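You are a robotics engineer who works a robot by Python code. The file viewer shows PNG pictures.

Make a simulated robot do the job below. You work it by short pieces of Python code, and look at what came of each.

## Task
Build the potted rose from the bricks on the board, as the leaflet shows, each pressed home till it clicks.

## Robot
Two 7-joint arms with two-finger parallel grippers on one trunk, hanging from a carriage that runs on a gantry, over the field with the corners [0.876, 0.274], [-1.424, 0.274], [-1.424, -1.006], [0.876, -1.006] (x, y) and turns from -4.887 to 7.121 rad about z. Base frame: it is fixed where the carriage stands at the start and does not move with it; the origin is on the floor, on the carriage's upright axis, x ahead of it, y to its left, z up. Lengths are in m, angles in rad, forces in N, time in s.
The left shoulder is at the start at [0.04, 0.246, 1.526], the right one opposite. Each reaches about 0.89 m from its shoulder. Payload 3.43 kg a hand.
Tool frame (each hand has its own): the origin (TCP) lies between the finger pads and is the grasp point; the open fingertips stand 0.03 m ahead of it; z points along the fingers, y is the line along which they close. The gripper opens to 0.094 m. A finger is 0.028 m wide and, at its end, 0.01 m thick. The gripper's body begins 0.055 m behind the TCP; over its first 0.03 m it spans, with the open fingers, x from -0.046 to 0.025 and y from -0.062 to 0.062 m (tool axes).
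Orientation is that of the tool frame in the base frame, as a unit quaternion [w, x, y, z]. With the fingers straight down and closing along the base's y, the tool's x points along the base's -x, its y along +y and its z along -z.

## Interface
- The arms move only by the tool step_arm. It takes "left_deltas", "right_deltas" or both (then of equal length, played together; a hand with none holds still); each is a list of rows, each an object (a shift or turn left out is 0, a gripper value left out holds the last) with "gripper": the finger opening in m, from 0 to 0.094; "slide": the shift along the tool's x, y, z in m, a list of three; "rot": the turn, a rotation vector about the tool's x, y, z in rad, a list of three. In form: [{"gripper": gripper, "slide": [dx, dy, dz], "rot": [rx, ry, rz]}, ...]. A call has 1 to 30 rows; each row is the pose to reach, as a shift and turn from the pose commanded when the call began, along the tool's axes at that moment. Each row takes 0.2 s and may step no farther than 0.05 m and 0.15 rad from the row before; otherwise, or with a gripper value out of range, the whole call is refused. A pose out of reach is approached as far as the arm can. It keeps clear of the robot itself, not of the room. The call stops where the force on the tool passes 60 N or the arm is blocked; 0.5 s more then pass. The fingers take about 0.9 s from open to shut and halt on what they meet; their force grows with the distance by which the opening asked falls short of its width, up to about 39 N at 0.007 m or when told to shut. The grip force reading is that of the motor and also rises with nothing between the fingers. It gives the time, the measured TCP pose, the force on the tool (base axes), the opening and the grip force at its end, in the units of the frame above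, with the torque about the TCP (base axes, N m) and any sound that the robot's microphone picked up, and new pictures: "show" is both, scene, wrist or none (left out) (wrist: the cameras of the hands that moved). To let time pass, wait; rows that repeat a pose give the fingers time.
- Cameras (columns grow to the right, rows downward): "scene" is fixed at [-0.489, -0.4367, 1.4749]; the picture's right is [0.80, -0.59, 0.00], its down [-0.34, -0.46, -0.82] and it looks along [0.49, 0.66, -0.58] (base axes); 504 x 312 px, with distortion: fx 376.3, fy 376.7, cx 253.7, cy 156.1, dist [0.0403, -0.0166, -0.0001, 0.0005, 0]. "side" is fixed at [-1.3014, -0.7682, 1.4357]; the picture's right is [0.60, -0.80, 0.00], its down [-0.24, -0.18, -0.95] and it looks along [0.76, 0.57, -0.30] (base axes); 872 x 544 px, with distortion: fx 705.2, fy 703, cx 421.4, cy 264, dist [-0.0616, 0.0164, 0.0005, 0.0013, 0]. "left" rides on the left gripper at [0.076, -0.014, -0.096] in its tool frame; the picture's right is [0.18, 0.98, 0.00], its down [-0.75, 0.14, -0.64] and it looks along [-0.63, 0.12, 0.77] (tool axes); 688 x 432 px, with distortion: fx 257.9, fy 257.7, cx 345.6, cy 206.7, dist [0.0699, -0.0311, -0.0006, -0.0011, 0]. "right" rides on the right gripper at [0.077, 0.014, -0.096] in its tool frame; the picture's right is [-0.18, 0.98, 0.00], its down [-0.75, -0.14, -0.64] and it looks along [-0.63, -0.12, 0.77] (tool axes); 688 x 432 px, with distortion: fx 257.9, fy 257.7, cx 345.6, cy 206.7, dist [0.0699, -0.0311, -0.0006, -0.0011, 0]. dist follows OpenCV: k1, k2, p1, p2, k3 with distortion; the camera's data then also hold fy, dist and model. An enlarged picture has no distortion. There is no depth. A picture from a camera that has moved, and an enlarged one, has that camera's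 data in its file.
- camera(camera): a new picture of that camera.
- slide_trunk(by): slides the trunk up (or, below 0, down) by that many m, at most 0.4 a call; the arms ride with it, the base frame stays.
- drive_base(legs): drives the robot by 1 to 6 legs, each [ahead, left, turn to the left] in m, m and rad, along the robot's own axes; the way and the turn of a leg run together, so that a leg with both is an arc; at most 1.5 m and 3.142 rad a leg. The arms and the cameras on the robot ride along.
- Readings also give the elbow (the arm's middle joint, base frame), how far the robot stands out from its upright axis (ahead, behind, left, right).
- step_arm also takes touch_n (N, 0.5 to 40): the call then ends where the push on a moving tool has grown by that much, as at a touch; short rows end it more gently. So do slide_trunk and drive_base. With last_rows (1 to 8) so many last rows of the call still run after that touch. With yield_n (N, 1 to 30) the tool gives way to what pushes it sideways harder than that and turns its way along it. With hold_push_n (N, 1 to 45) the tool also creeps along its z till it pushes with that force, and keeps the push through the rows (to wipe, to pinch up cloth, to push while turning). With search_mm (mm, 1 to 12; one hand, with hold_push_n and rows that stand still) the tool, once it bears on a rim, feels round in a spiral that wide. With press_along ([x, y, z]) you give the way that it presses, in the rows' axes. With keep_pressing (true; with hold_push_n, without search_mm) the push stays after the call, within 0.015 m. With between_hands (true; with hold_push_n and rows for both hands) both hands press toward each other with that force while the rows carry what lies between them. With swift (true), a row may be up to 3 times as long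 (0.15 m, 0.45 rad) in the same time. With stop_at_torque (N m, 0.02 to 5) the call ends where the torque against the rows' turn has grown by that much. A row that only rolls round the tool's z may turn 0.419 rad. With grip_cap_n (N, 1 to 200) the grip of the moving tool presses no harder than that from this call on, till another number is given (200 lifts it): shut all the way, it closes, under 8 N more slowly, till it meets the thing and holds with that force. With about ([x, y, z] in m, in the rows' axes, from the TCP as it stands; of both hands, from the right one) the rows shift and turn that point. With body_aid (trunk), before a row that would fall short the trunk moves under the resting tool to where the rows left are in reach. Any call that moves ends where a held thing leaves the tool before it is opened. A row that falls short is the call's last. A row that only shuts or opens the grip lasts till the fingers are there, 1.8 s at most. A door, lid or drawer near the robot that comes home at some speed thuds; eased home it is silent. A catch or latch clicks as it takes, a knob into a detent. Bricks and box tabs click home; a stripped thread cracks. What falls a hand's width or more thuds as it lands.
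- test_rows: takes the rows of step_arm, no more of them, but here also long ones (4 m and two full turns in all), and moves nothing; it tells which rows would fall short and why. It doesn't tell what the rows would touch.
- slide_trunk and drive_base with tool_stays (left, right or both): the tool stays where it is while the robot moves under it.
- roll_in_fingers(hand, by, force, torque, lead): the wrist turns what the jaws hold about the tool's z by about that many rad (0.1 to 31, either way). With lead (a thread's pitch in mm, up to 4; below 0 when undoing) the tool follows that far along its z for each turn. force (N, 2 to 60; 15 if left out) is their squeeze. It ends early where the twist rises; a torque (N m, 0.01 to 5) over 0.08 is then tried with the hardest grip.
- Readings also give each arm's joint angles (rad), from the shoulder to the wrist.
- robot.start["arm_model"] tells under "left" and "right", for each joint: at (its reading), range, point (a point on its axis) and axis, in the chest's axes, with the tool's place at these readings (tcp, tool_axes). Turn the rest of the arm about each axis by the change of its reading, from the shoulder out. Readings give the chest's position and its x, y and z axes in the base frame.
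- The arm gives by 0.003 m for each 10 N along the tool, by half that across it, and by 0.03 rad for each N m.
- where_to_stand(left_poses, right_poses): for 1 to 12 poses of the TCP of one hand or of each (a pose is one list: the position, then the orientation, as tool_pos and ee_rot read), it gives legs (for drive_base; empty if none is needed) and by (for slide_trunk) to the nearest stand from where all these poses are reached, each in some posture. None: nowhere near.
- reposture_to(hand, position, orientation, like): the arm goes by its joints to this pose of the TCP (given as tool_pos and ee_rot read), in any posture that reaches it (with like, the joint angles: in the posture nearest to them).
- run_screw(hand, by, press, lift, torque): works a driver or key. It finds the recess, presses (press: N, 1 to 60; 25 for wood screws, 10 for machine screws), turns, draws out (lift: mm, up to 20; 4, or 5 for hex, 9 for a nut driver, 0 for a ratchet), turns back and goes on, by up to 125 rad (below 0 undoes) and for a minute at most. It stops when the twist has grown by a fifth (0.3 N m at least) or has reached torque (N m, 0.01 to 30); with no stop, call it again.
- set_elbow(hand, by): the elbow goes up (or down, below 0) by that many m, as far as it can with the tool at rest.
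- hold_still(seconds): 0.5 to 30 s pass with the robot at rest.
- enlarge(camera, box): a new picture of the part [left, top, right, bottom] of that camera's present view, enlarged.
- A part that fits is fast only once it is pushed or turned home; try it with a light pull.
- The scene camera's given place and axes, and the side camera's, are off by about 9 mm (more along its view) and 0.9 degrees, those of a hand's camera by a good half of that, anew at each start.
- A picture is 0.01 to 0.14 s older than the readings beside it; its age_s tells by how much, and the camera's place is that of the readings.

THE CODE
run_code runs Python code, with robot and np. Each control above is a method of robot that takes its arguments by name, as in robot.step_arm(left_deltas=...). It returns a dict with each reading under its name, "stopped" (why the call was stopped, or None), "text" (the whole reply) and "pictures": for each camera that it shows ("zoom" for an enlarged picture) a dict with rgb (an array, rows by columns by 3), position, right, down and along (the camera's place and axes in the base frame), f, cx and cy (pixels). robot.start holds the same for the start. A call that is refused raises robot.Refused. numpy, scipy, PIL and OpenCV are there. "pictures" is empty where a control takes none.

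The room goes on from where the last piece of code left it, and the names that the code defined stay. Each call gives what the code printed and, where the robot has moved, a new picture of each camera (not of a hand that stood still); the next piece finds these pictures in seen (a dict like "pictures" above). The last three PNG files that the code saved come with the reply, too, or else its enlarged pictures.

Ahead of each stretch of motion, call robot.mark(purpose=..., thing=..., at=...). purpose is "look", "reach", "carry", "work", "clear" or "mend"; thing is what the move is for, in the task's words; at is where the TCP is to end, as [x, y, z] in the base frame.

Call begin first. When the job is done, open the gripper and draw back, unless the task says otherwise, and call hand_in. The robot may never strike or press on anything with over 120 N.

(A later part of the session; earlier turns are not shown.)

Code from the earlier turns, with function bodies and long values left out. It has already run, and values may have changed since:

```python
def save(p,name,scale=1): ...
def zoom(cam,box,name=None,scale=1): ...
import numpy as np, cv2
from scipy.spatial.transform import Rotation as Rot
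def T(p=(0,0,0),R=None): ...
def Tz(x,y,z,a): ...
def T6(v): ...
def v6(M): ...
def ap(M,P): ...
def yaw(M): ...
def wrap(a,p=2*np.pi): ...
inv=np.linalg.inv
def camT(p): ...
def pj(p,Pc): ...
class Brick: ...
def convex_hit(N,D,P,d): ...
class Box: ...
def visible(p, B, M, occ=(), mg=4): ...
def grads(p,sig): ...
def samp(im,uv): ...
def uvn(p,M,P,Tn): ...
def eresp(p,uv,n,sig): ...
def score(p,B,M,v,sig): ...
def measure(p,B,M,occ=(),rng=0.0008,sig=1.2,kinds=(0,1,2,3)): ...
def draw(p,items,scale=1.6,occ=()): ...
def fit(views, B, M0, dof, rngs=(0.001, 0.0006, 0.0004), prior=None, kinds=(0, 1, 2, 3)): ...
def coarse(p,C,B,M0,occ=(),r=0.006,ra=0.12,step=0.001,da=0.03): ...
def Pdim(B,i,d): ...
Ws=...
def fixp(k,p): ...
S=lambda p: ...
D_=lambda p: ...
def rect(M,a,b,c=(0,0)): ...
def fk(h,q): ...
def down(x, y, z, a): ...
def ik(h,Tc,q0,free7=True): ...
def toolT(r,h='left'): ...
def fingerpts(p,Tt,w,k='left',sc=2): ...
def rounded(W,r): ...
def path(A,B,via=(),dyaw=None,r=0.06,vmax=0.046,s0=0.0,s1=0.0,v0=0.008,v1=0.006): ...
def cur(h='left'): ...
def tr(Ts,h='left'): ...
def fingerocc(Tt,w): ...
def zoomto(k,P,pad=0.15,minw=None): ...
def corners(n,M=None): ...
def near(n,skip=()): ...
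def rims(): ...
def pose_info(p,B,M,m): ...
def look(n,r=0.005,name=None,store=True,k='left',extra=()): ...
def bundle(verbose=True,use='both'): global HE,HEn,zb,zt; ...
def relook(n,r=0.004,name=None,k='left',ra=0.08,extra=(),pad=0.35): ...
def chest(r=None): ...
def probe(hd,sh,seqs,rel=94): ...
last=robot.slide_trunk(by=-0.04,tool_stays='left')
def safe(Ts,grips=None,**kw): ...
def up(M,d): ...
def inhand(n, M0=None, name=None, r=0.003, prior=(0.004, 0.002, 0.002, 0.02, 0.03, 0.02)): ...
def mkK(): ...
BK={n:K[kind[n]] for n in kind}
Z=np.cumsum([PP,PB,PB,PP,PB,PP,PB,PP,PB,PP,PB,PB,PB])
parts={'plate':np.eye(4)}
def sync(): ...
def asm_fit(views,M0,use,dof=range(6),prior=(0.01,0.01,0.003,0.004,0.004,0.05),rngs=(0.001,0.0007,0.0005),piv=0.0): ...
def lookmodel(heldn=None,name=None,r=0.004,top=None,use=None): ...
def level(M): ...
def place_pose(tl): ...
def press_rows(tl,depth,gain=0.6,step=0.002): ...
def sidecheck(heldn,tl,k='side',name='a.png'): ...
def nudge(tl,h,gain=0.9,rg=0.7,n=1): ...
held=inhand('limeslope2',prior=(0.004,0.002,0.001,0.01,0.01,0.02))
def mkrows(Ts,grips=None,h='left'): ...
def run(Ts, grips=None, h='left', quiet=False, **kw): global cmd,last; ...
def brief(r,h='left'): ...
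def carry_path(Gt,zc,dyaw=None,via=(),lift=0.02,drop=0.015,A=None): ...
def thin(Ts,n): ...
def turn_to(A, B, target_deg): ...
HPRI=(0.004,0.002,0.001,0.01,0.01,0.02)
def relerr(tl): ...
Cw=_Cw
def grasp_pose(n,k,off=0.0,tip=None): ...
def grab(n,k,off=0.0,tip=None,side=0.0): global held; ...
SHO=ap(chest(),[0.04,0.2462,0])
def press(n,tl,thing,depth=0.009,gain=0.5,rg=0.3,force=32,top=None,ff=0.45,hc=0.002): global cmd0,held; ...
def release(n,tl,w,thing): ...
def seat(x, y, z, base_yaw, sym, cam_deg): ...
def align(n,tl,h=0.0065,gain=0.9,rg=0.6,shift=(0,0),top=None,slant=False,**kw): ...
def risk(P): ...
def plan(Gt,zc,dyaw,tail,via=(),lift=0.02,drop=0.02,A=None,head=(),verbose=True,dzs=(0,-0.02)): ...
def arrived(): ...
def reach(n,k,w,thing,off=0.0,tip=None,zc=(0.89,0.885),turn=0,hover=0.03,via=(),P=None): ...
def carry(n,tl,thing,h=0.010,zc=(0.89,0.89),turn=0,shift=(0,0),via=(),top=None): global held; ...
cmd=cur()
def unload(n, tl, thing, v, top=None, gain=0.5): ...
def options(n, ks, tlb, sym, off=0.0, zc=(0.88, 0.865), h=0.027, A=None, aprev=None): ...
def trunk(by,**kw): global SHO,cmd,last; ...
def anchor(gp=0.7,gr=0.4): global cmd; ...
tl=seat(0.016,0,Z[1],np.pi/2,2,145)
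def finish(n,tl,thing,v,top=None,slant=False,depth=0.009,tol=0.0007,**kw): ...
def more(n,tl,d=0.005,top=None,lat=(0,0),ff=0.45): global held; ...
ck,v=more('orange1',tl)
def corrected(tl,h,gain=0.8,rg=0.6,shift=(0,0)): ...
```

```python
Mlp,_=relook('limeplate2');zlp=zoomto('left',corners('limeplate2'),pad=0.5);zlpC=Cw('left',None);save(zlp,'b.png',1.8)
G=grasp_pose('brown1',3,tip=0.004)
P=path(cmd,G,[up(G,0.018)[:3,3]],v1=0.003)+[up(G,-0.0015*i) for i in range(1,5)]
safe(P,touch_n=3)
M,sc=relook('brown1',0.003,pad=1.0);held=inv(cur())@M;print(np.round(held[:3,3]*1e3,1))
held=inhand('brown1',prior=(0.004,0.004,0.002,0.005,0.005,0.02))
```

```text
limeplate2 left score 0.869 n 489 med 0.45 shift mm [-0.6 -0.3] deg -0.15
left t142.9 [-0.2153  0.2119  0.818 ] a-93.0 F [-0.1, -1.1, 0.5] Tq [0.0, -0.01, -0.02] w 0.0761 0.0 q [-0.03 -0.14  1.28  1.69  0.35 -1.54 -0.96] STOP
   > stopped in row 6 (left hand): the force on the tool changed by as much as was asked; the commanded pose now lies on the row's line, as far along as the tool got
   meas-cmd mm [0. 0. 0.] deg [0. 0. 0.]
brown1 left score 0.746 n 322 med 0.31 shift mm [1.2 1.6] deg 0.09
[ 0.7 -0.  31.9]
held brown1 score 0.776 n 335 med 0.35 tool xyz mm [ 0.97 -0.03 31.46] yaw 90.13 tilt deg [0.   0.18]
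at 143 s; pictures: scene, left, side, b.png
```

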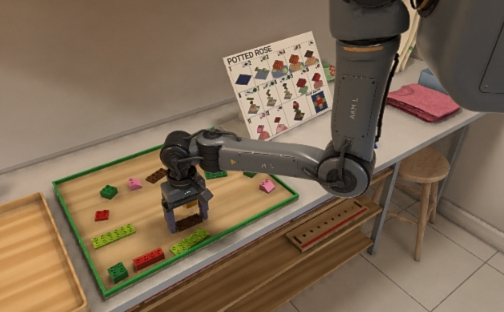

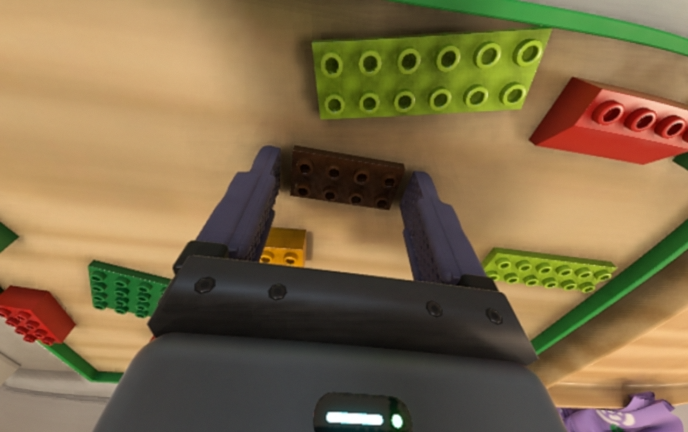

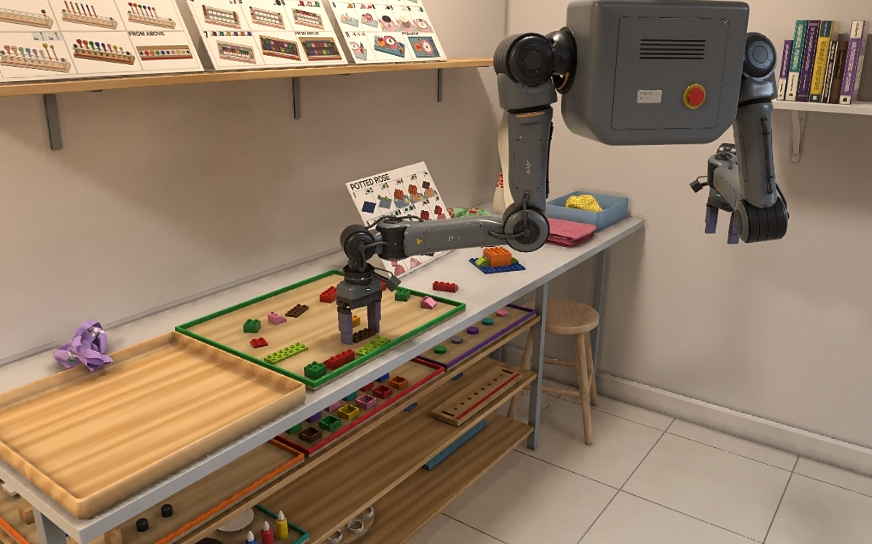

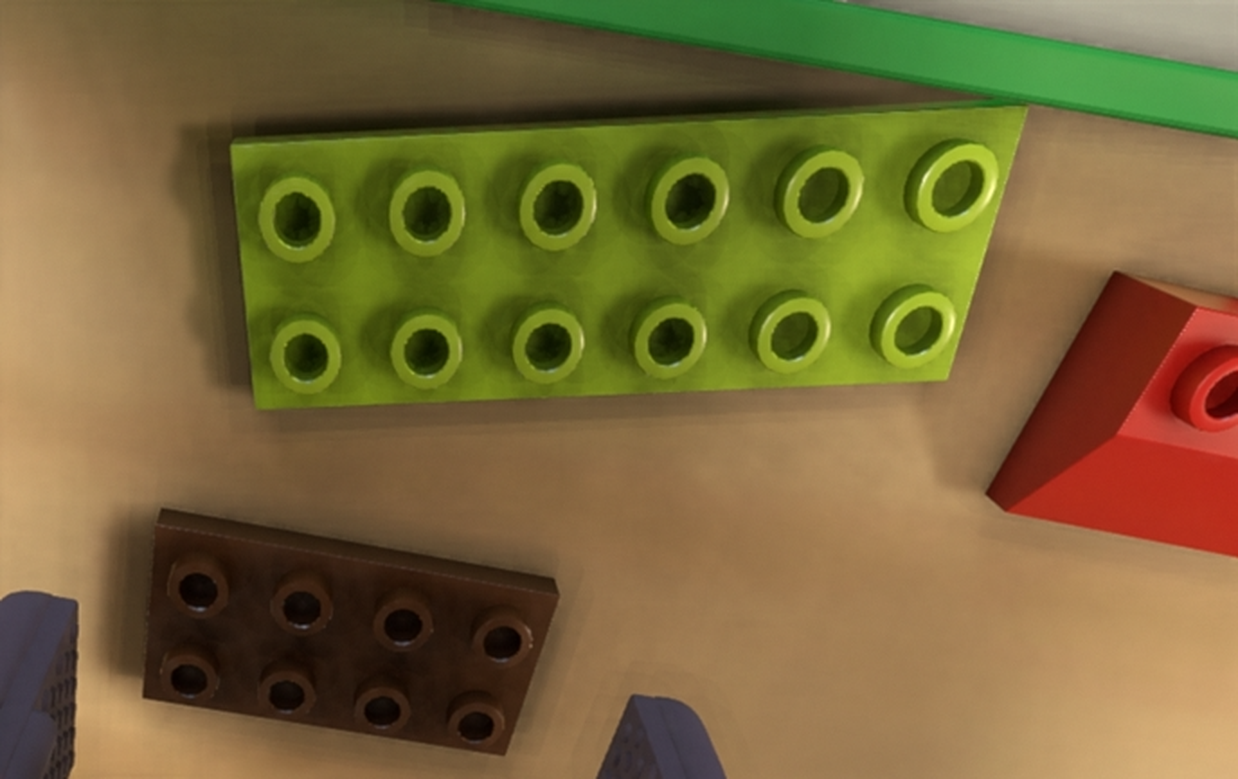

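```python
run([cmd],[0.0]);held=inhand('brown1',name='a.png',prior=HPRI)
tl=seat(0,-0.016,Z[2],0,2,235)
v=carry('brown1',tl,'brown plate',h=0.011,zc=(0.865,0.885),turn=-32)
```

```text
left t144.3 [-0.2154  0.212   0.818 ] a-93.0 F [0.4, -0.4, 0.2] Tq [-0.04, -0.01, 0.03] w 0.0626 38.6 q [-0.03 -0.14  1.28  1.69  0.35 -1.54 -0.96] 
   meas-cmd mm [-0.1  0.1  0. ] deg [ 0.16 -0.   -0.  ]
held brown1 score 0.818 n 301 med 0.35 tool xyz mm [ 1.2  -0.18 31.19] yaw 90.08 tilt deg [0.06 0.1 ]
plan rows 19 turn -32 (0, 0, 0, 0, 0)
left t148.5 [0.4266 0.2327 0.8659] a-125.2 F [0.0, -0.1, -0.6] Tq [-0.01, -0.02, 0.0] w 0.0626 38.4 q [ 0.44 -0.13 -0.26  1.08  0.3  -1.54  0.12] 
   meas-cmd mm [-0.5 -3.3  0.1] deg [ 0.09  0.31 -0.05]
held brown1 score 0.863 n 299 med 0.55 tool xyz mm [ 0.75 -0.13 31.6 ] yaw 90.08 tilt deg [0.03 0.24]
model score 0.663 n 1088 med 0.29 shift mm [ 0.7 -0.6 -1.3] yaw -35.21 tilt [0.0038 0.0039] pos [0.4365 0.2474 0.7775]
brick vs seat (plate axes): mm [ 0.27 -2.87 11.89] deg [0.35 0.28 0.07]
at 149 s; pictures: scene, left, side, a.png, c.png
```

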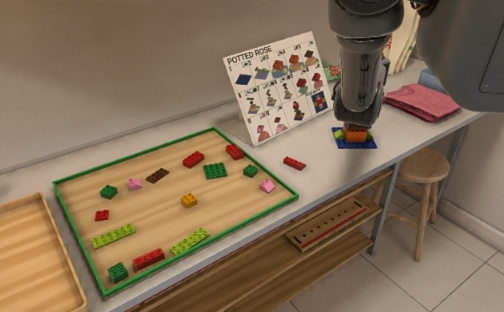

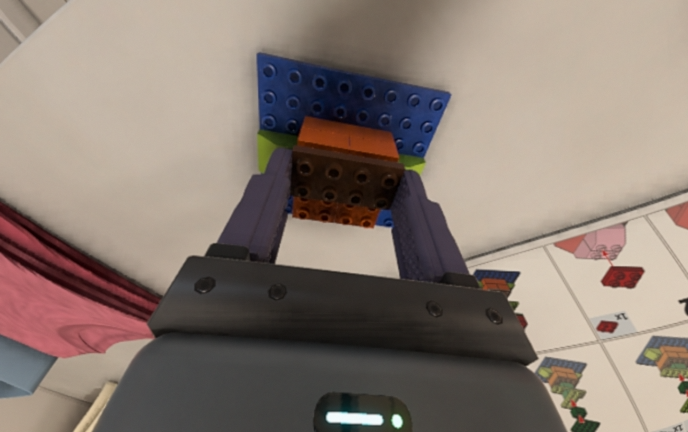

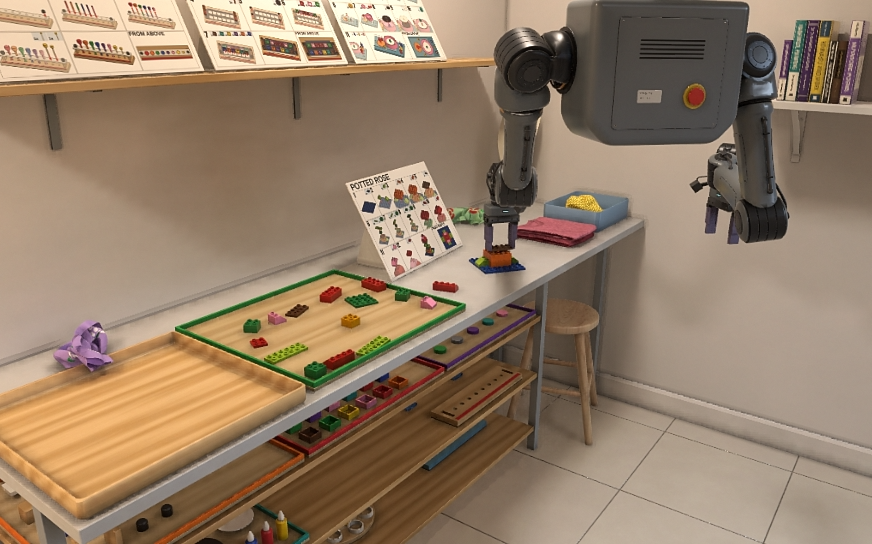

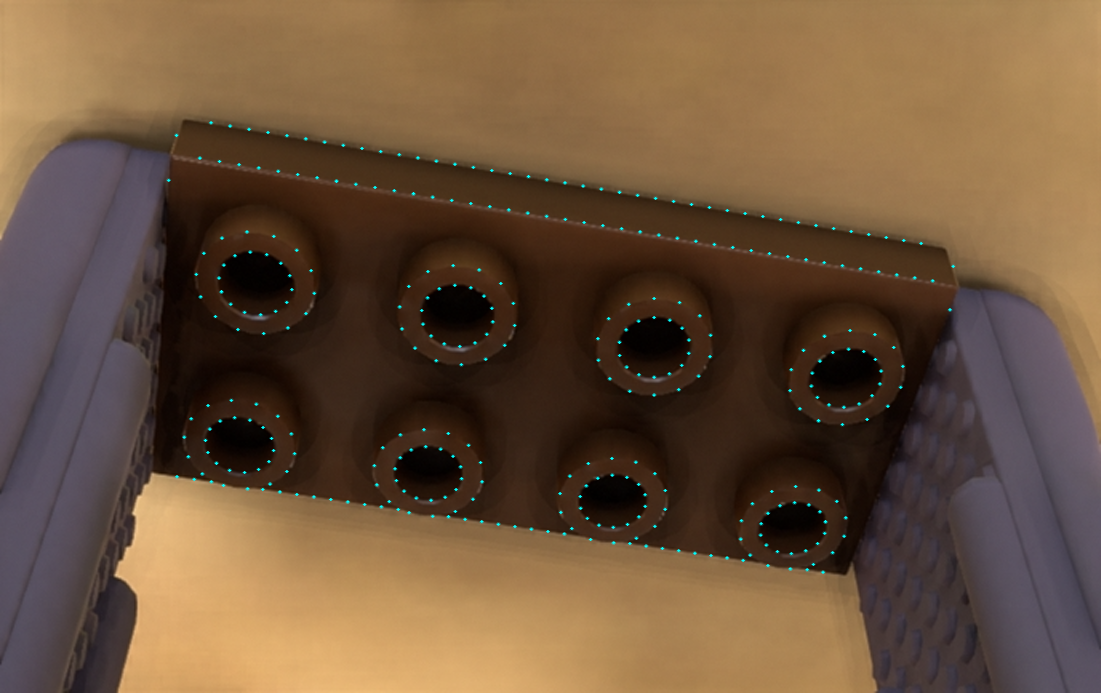

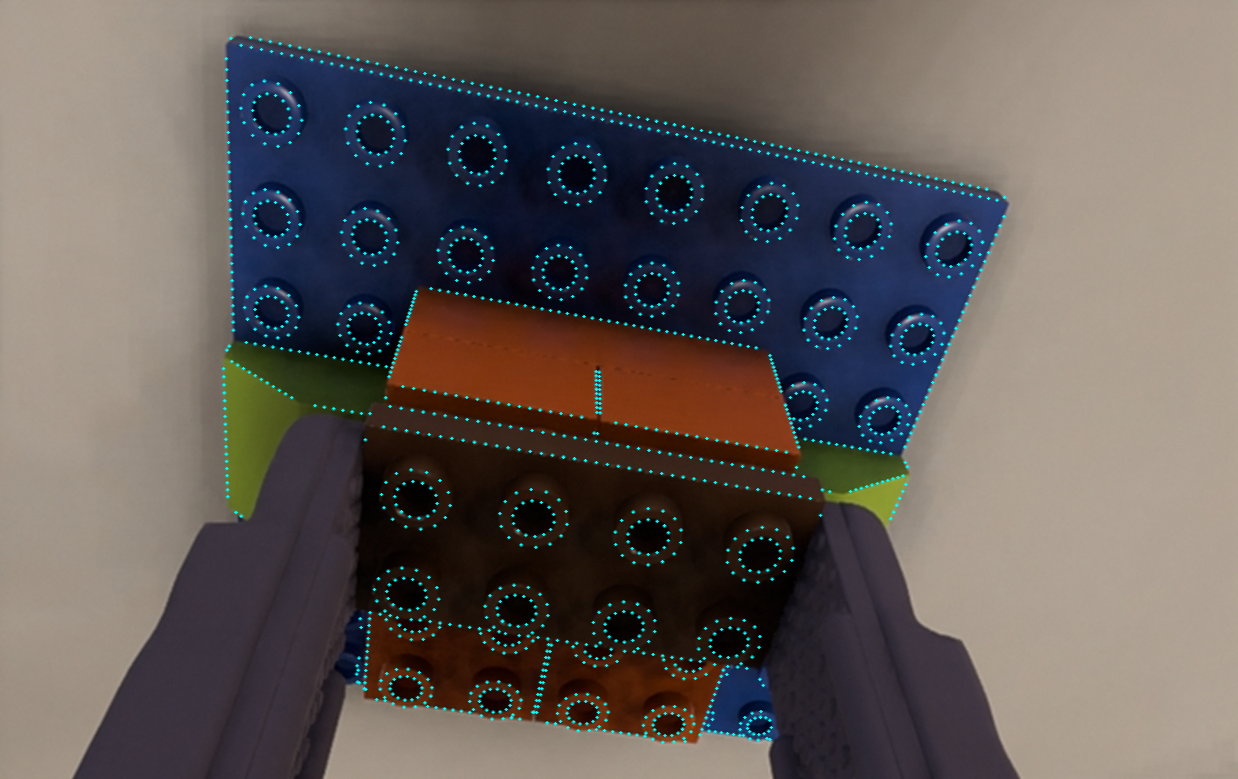

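```python
def finish(n,tl,thing,v,top=None,slant=False,depth=0.012,tol=0.0007,force=40,**kw):
    for i in range(3):
        if v[2]<0.008 and np.linalg.norm(v[:2])<tol+0.0002*max(0,i-1) and abs(v[5])<0.008: break
        v=align(n,tl,top=top,gain=0.9 if i==0 else 0.7,slant=slant and i==0,**({'touch_n':6} if slant and i==0 else {}))
        if last['stopped']: raise RuntimeError('touched on the way down')
    else:
        if np.linalg.norm(v[:2])>0.001: raise RuntimeError('not aligned')
    ck,v=press(n,tl,thing,gain=0.4 if np.linalg.norm(v[:2])>0.0004 else 0,rg=0,depth=depth,force=force,top=top,**kw)
    if not ck and v[2]<0.0035 and last['left_wrist_force'][2]<33 and not last['stopped']: ck,v=more(n,tl,0.004,top)
    if not ck or abs(v[2])>0.0013: raise RuntimeError('no click')
finish('brown1',tl,'brown plate',v)
```

```text
left t149.3 [0.4291 0.2369 0.8615] a-125.2 F [-0.4, 0.4, -0.6] Tq [0.01, 0.0, 0.02] w 0.0626 38.6 q [ 0.46 -0.14 -0.25  1.04  0.29 -1.52  0.12] 
   meas-cmd mm [ 0.7 -1.3  1.1] deg [ 0.09  0.31 -0.05]
model score 0.694 n 1100 med 0.29 shift mm [0.  1.2 1. ] yaw -35.22 tilt [0.0044 0.0052] pos [0.4365 0.2486 0.7785]
brick vs seat (plate axes): mm [0.59 0.93 6.49] deg [0.43 0.3  0.07]
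left t150.0 [0.4271 0.2357 0.8602] a-125.2 F [0.4, 0.3, 0.2] Tq [-0.01, 0.01, -0.02] w 0.0626 38.9 q [ 0.45 -0.14 -0.25  1.04  0.29 -1.52  0.12] 
   meas-cmd mm [-0.6 -2.2 -0.2] deg [ 0.09  0.31 -0.05]
model score 0.772 n 1095 med 0.26 shift mm [-0.5 -0.7 -0.3] yaw -35.24 tilt [0.0038 0.0051] pos [0.436  0.2479 0.7782]
brick vs seat (plate axes): mm [-0.33 -0.26  5.48] deg [0.41 0.32 0.1 ]
left t152.0 [0.4277 0.2366 0.8543] a-125.1 F [1.0, -0.6, 19.2] Tq [-0.03, -0.01, 0.0] w 0.0626 38.9 q [ 0.44 -0.14 -0.24  1.04  0.28 -1.5   0.11] 
   > heard: click
   meas-cmd mm [ 5.   2.2 11.4] deg [ 0.41 -0.3   0.05]
held brown1 score 0.895 n 298 med 0.52 tool xyz mm [ 0.71 -0.12 31.57] yaw 90.0 tilt deg [0.1  0.37]
model score 0.707 n 1112 med 0.28 shift mm [ 0.4  0.9 -0.5] yaw -34.86 tilt [0.0046 0.0037] pos [0.4364 0.2488 0.7777]
brick vs seat (plate axes): mm [-0.13  0.29  0.14] deg [ 1.1  -0.15 -0.26]
at 152 s; pictures: scene, left, side, c.png
```

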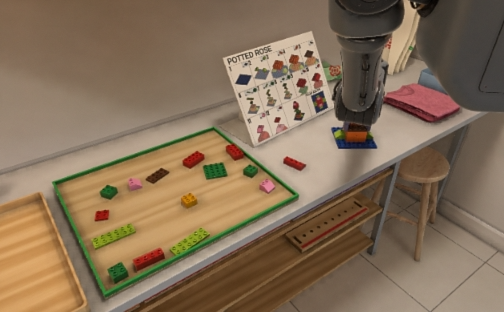

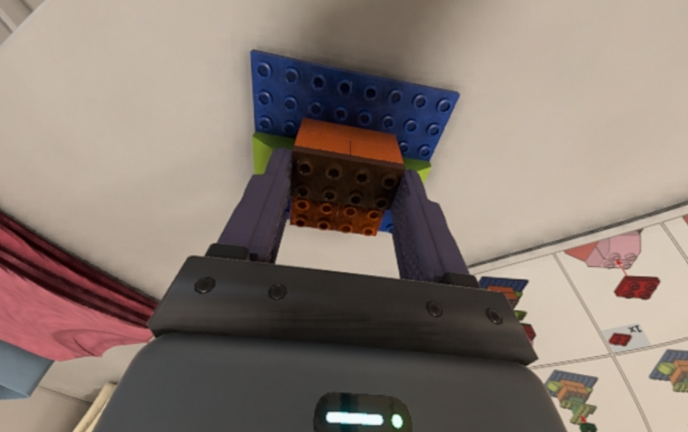

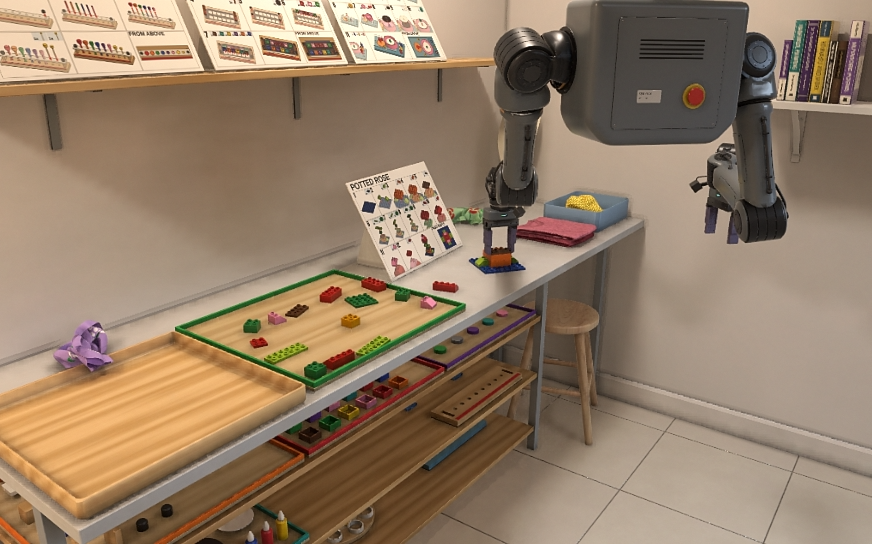

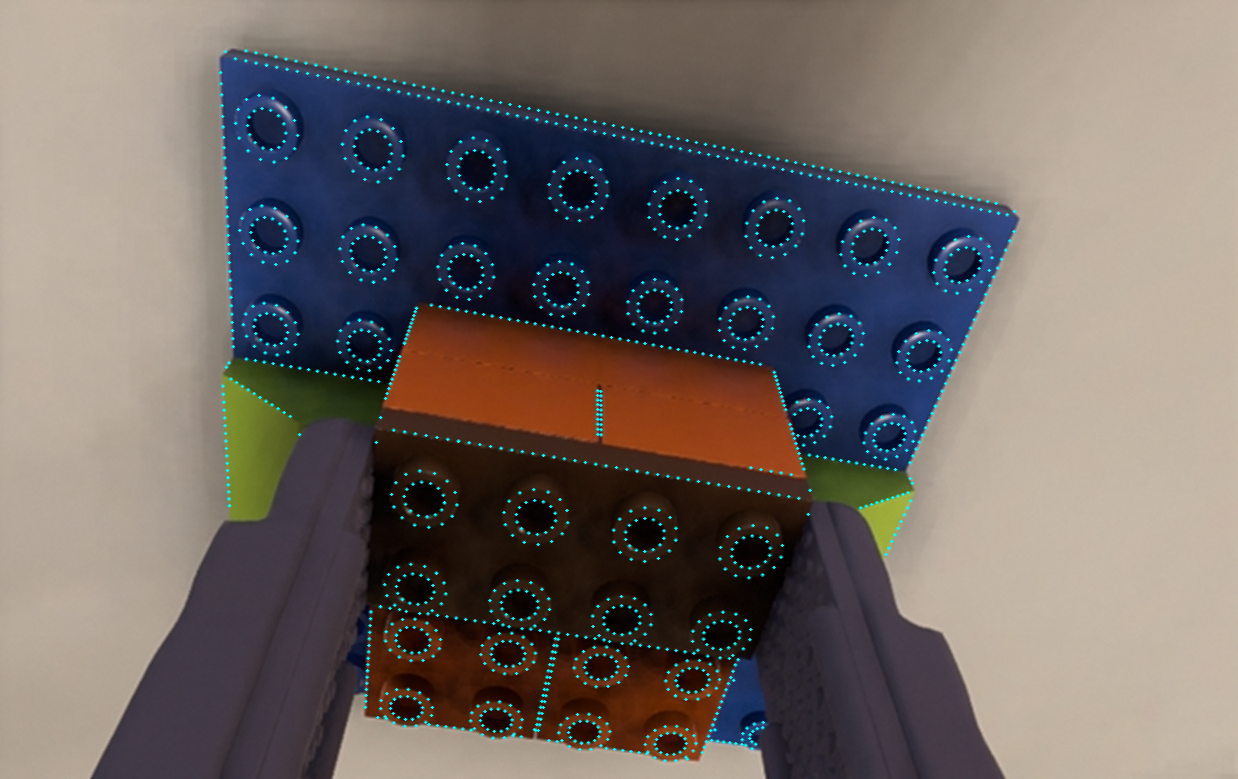

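```python
def corrected(tl,h,gain=0.8,rg=0.6,shift=(0,0)):
    W=Ws['plate'];Bm=cur()@held;Bt=W@T((shift[0],shift[1],h))@tl
    dp=W[:3,:3].T@(Bt[:3,3]-Bm[:3,3]);e=np.linalg.norm(dp[:2])+1e-9
    dp[:2]*=min(gain,max(0.55,1-0.0007/e))
    dr=Rot.from_matrix(Bt[:3,:3]@Bm[:3,:3].T).as_rotvec()
    dr[:2]*=rg if np.linalg.norm(dr[:2])>0.011 else 0;dr[2]*=0.9 if abs(dr[2])>0.004 else 0
    Bc=cmd@held;return T(Bc[:3,3]+W[:3,:3]@dp,Rot.from_rotvec(dr).as_matrix()@Bc[:3,:3])@inv(held)
def clearance(n,G,w,th=0.0102):
    out={}
    F=np.concatenate([[(x,s*(w/2+y),0) for x in np.linspace(-0.014,0.014,29) for y in (0,th/2,th)] for s in(-1,1)]);F=ap(G,F)
    for o in Ws:
        if o==n or o in parts: continue
        q=abs(ap(inv(Ws[o]),F)[:,:2])-[BK[o].a,BK[o].b];d=np.min(np.linalg.norm(np.maximum(q,0),axis=1)+np.minimum(q.max(1),0))
        if d<0.015: out[o]=round(d*1e3,1)
    if Ws[n][0,3]<0.07: out['rim']=round(min(F[:,0].min()+0.4445,0.0695-F[:,0].max(),F[:,1].min()-0.1255)*1e3,1)
    return out
release('brown1',tl,0.076,'brown plate');anchor()
for off in (0,0.003,0.005,-0.003):
    print(off,clearance('brown2',grasp_pose('brown2',3,off),0.071))
```

```text
left t153.2 [0.4276 0.2365 0.8552] a-125.2 F [-0.3, 0.0, 0.3] Tq [-0.01, -0.02, -0.02] w 0.0755 0.0 q [ 0.45 -0.14 -0.24  1.03  0.28 -1.5   0.11] 
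   meas-cmd mm [-0.2 -0.8  0.6] deg [ 0.09  0.05 -0.05]
model score 0.692 n 1531 med 0.36 shift mm [-0.6 -0.4  0.5] yaw -35.04 tilt [0.0033 0.0028] pos [0.4358 0.2483 0.7781]
0 {'pink1': np.float64(4.5), 'rim': np.float64(197.3)}
0.003 {'pink1': np.float64(5.9), 'rim': np.float64(198.3)}
0.005 {'pink1': np.float64(6.9), 'rim': np.float64(199.0)}
-0.003 {'pink1': np.float64(3.0), 'rim': np.float64(196.4)}
at 153 s; pictures: scene, left, side, 419_zoom.png
```

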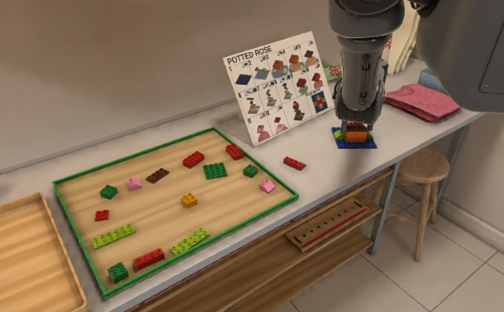

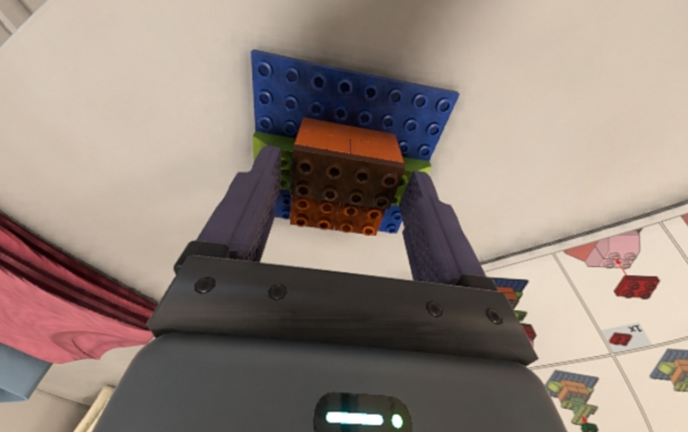

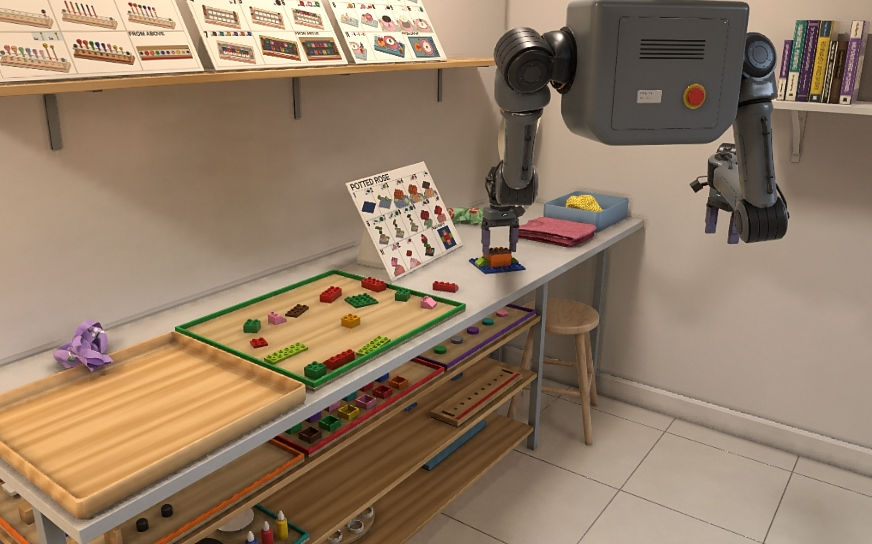

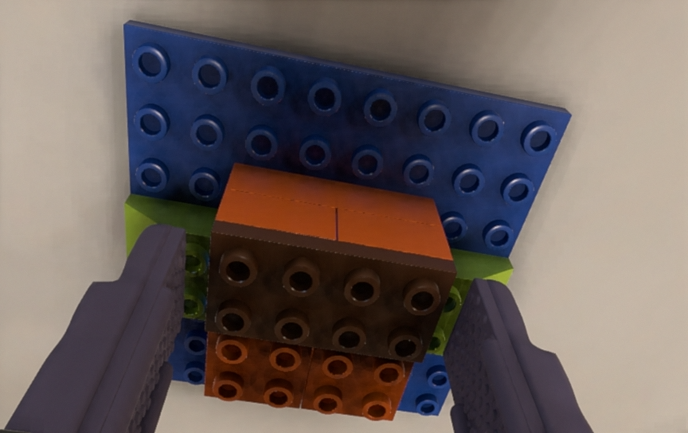

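```python
def grabplate(n,k,off=0.0,side=0.0):
    global held
    G=grasp_pose(n,k,off,tip=0.005)@T((0,side,0))
    P=path(cmd,G,[up(G,0.018)[:3,3]],v1=0.003)+[up(G,-0.0015*i) for i in range(1,6)]
    safe(P,touch_n=3)
    M,sc=relook(n,0.003,pad=1.0);held=inv(cur())@M
    held=inhand(n,prior=(0.004,0.004,0.002,0.005,0.005,0.02))
    if sc<0.55 or held[2,3]>0.033: raise RuntimeError('fingers not down round the plate')
    run([cmd],[0.0],quiet=True);print('grip',last['left_grip_width'],last['left_gripper_force'],last['left_wrist_force'])
    held[1,3]=-0.0002;held=inhand(n,prior=HPRI)
reach('brown2',3,0.072,'brown plate',zc=(0.878,0.862),turn=54)
Ws['pink1']=relook('pink1',0.003)[0];print(clearance('brown2',grasp_pose('brown2',3),0.072))
anchor()
grabplate('brown2',3)
tl=seat(0,0.016,Z[2],0,2,235)
v=carry('brown2',tl,'brown plate',h=0.016,zc=(0.862,0.885),turn=-54,shift=(0,0.003))
```

```text
plan rows 18 turn 54 (0, 0, 0, 0, 0)
left t157.2 [-0.1995  0.43    0.8475] a-71.2 F [-0.6, -0.4, -0.3] Tq [-0.04, -0.03, 0.0] w 0.0719 0.0 q [ 0.24  0.36  1.02  1.07  0.26 -1.49 -0.25] 
   meas-cmd mm [-0.1 -1.8  0.4] deg [ 0.13  0.19 -0.22]
brown2 left score 0.737 n 328 med 0.67 shift mm [0.5 1.5] deg -0.2
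pink1 left score 0.568 n 42 med 0.38 shift mm [-0.8  1.3] deg 0.73
{'pink1': np.float64(5.3), 'rim': np.float64(197.3)}
left t159.5 [-0.1998  0.4337  0.8173] a-71.2 F [-0.1, 0.1, 0.3] Tq [-0.02, -0.03, 0.01] w 0.0719 0.1 q [ 0.27  0.39  1.03  0.94  0.24 -1.4  -0.25] STOP
   > stopped in row 7 (left hand): the force on the tool changed by as much as was asked; the commanded pose now lies on the row's line, as far along as the tool got
   meas-cmd mm [0. 0. 0.] deg [0. 0. 0.]
brown2 left score 0.747 n 325 med 0.31 shift mm [-0.6 -1.3] deg 0.05
held brown2 score 0.793 n 335 med 0.34 tool xyz mm [ 1.62  0.23 31.45] yaw 90.17 tilt deg [ 0.11 -0.14]
grip 0.0628 39.3 [-0.6, -1.1, 0.4]
held brown2 score 0.823 n 299 med 0.3 tool xyz mm [ 1.7  -0.17 31.35] yaw 90.15 tilt deg [ 0.09 -0.2 ]
plan rows 19 turn -54 (0, 0, 0, 0, 0)
left t164.9 [0.4489 0.2669 0.8751] a-125.2 F [0.8, -0.6, -0.2] Tq [-0.01, -0.01, -0.02] w 0.0628 38.9 q [ 0.57 -0.15 -0.19  0.9   0.23 -1.48  0.13] 
   meas-cmd mm [1.4 1.6 4.8] deg [ 0.04 -0.21 -0.04]
held brown2 score 0.825 n 299 med 0.26 tool xyz mm [ 1.59 -0.17 31.47] yaw 90.13 tilt deg [ 0.17 -0.23]
model score 0.724 n 1400 med 0.27 shift mm [ 0.7 -0.4  0.1] yaw -35.1 tilt [0.0014 0.0014] pos [0.4365 0.248  0.7783]
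brick vs seat (plate axes): mm [-0.55  5.07 20.57] deg [ 0.24 -0.24 -0.  ]
at 165 s; pictures: scene, left, side, a.png, c.png
```

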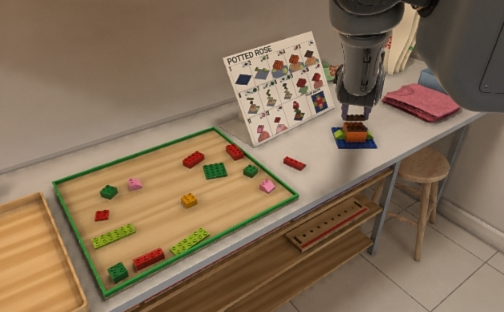

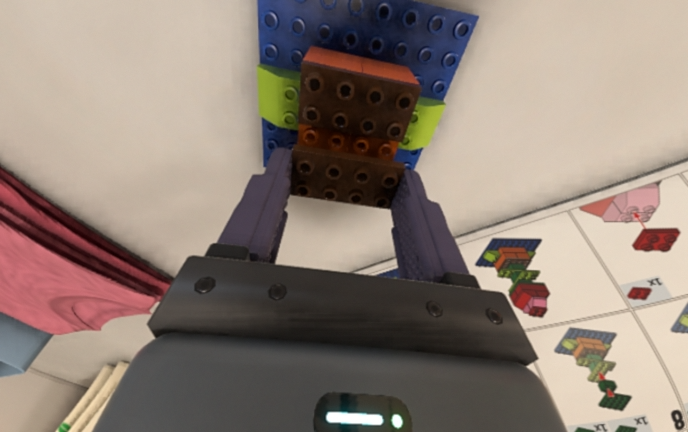

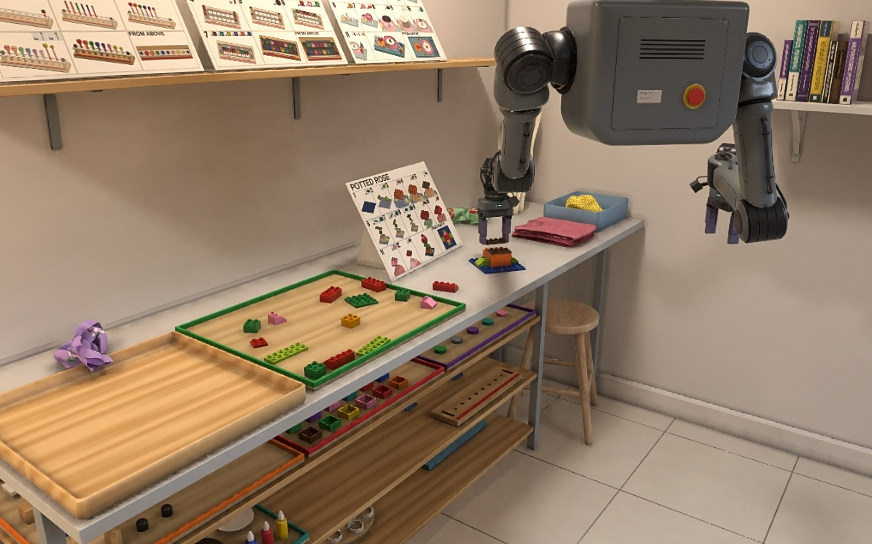

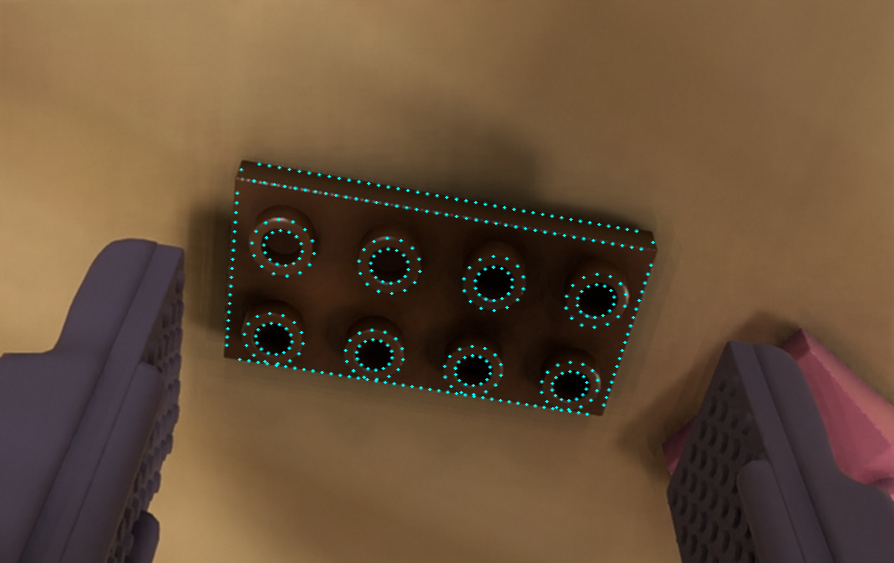

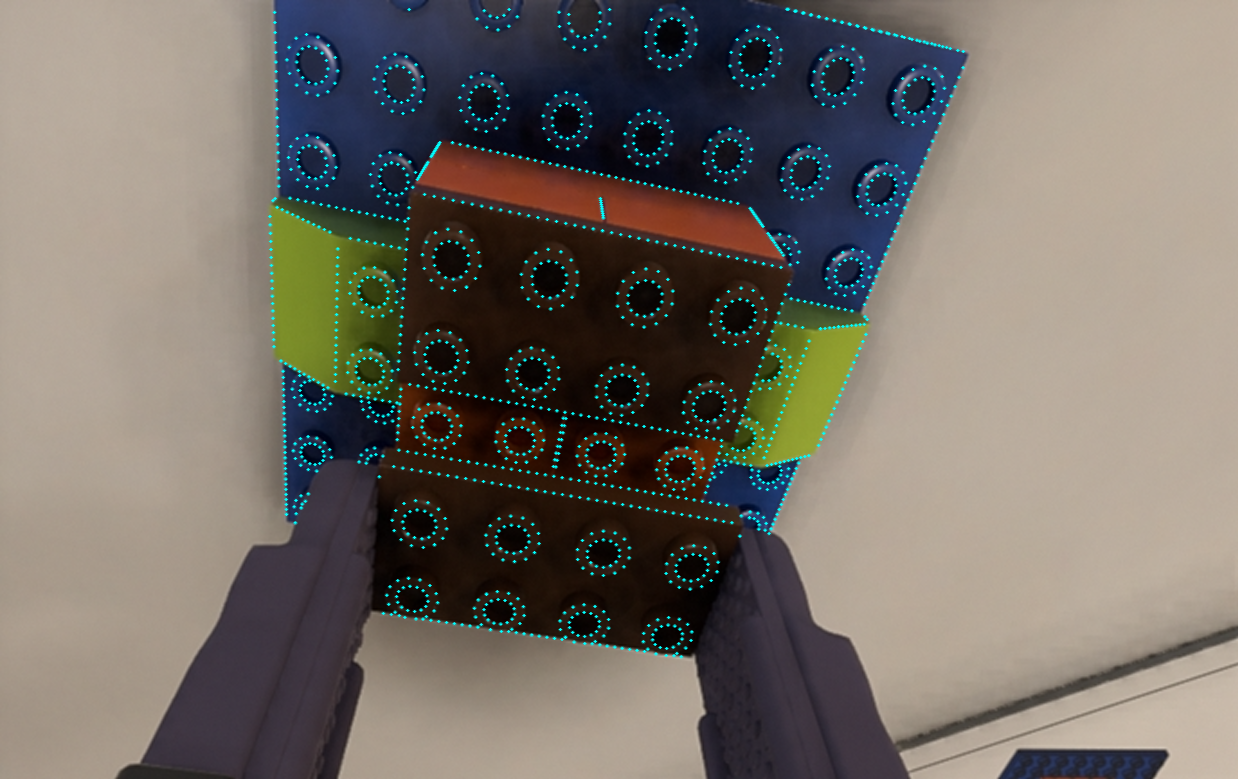

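```python
def reanchor(p_from):
    # a long move shows by how much my copy of the commanded pose is turned
    global cmd
    dp=cmd[:3,3]-p_from;e=cur()[:3,3]-cmd[:3,3]
    if np.linalg.norm(dp)>0.4:
        d=np.cross(dp,e)/(dp@dp)*0.7;cmd=T(cmd[:3,3],Rot.from_rotvec(d).as_matrix()@cmd[:3,:3])
    cmd=T(cmd[:3,3]+0.7*e,cmd[:3,:3])
reanchor(np.array([-0.2,0.434,0.817]))
_run=run
def run(Ts,grips=None,h='left',quiet=False,**kw):
    global cmd
    c0=cmd.copy();r=_run(Ts,grips,h,quiet,**kw)
    if h=='left':
        if r['stopped'] and 'touch_n' in kw: cmd=T(cur()[:3,3],Ts[-1][:3,:3])
        elif np.linalg.norm(cmd[:3,3]-c0[:3,3])>0.15 and 'out of reach' not in r['text']: reanchor(c0[:3,3])
    return r
finish('brown2',tl,'brown plate',v,slant=True)
```

```text
left t165.8 [0.4456 0.2639 0.8616] a-125.2 F [-1.1, 0.1, 0.9] Tq [0.0, -0.01, 0.02] w 0.0628 39.4 q [ 0.57 -0.16 -0.19  0.87  0.22 -1.45  0.14] 
   meas-cmd mm [-0.7  1.4  2. ] deg [ 0.12  0.06 -0.16]
model score 0.734 n 1259 med 0.36 shift mm [-1.2  1.9  1.2] yaw -35.09 tilt [0.0002 0.0007] pos [0.4353 0.2499 0.7795]
brick vs seat (plate axes): mm [ 0.56 -0.05  5.83] deg [ 0.16 -0.21 -0.01]
left t167.9 [0.4457 0.2642 0.8591] a-125.2 F [-1.4, -2.2, 31.3] Tq [-0.09, 0.24, 0.06] w 0.063 39.4 q [ 0.56 -0.15 -0.19  0.88  0.22 -1.44  0.14] 
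   meas-cmd mm [ 4.7  5.1 17.3] deg [ 0.28 -0.25 -0.16]
held brown2 score 0.899 n 299 med 0.33 tool xyz mm [ 1.58 -0.17 31.44] yaw 90.13 tilt deg [ 0.15 -0.46]
model score 0.683 n 1251 med 0.31 shift mm [ 1.  -1.2 -0.8] yaw -35.13 tilt [0.0014 0.0046] pos [0.4363 0.2487 0.7787]
brick vs seat (plate axes): mm [-0.87  0.68  4.24] deg [ 0.46 -0.28  0.03]
Traceback (most recent call last):
  File "code75", line 18, in <module>
    finish('brown2',tl,'brown plate',v,slant=True)
    ~~~~~~^^^^^^^^^^^^^^^^^^^^^^^^^^^^^^^^^^^^^^^^
  File "code72", line 11, in finish
    if not ck or abs(v[2])>0.0013: raise RuntimeError('no click')
                                   ^^^^^^^^^^^^^^^^^^^^^^^^^^^^^^
RuntimeError: no click
at 168 s; pictures: scene, left, side, c.png
```

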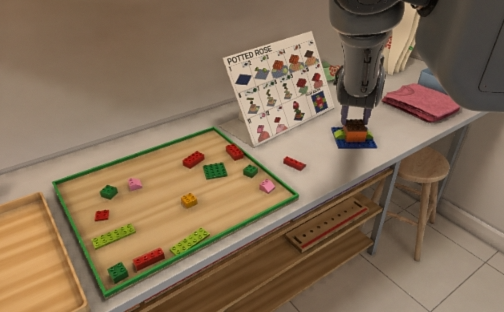

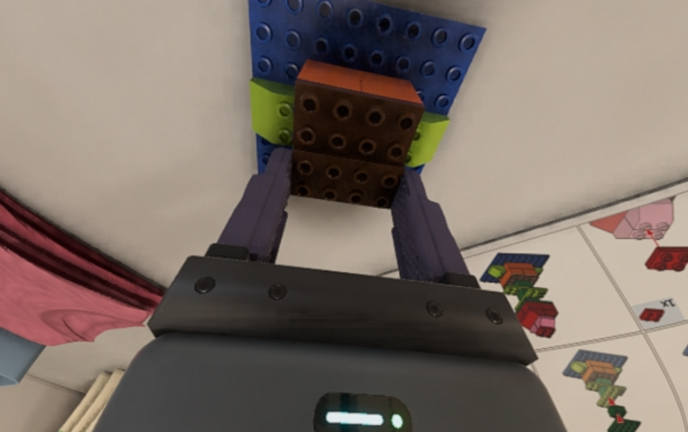

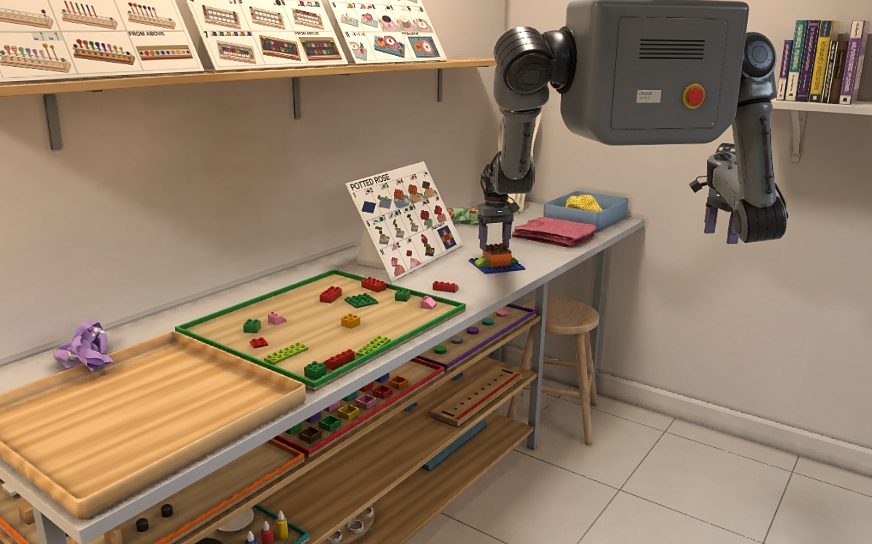

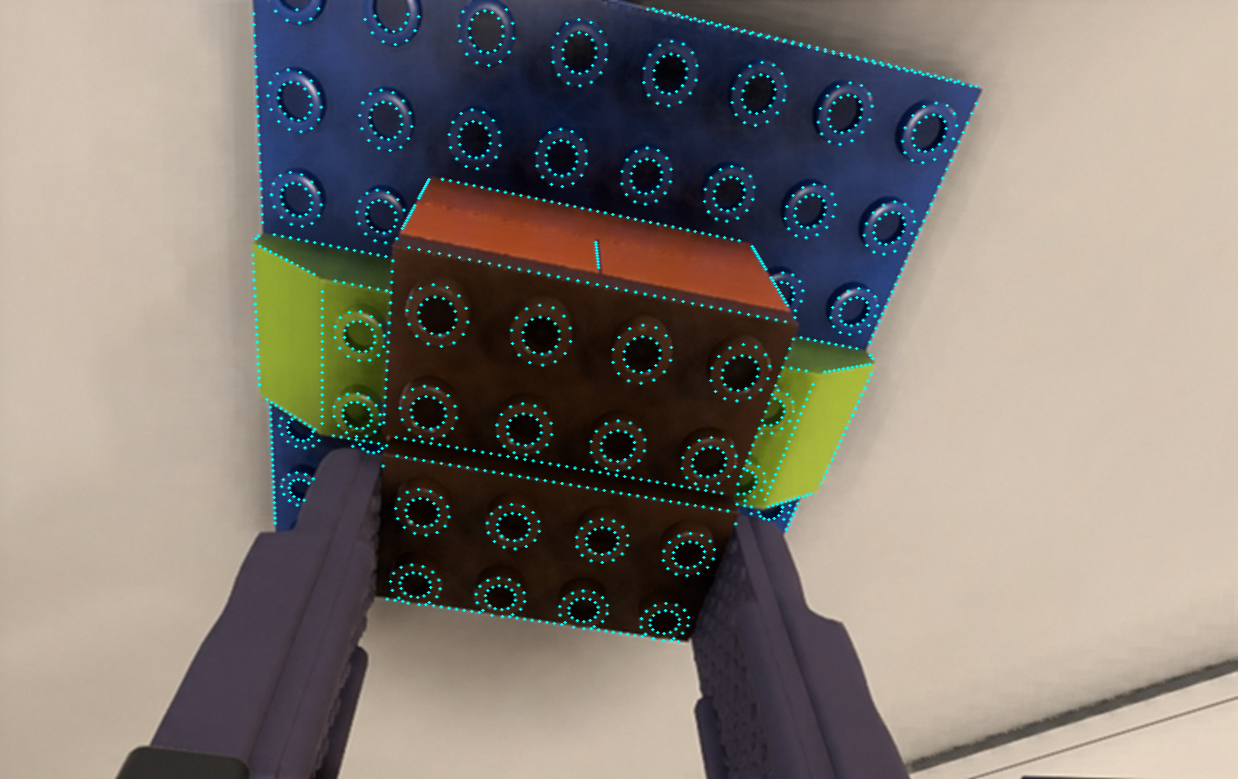

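```python
robot.mark(purpose='work',thing='brown plate',at=place_pose(tl)[:3,3].tolist())
v=relerr(tl);u=-v[:2]/np.linalg.norm(v[:2])
ck,v=more('brown2',tl,d=-0.001,lat=u*0.0028)
```

```text
brick vs seat (plate axes): mm [-0.87  0.68  4.24] deg [ 0.46 -0.28  0.03]
left t168.5 [0.4456 0.2641 0.8591] a-125.2 F [-0.9, 1.5, 28.2] Tq [-0.13, 0.04, 0.01] w 0.0628 39.2 q [ 0.56 -0.15 -0.19  0.88  0.22 -1.44  0.14] 
   meas-cmd mm [ 3.4  7.5 16.3] deg [ 0.43 -0.29 -0.16]
held brown2 score 0.9 n 298 med 0.32 tool xyz mm [ 1.57 -0.15 31.42] yaw 90.15 tilt deg [ 0.12 -0.58]
model score 0.763 n 1245 med 0.26 shift mm [-0.1  0.   0.1] yaw -35.12 tilt [0.0023 0.0038] pos [0.4361 0.2487 0.7788]
brick vs seat (plate axes): mm [-0.86  0.68  4.18] deg [ 0.49 -0.26  0.04]
at 169 s; pictures: scene, side, c.png
```

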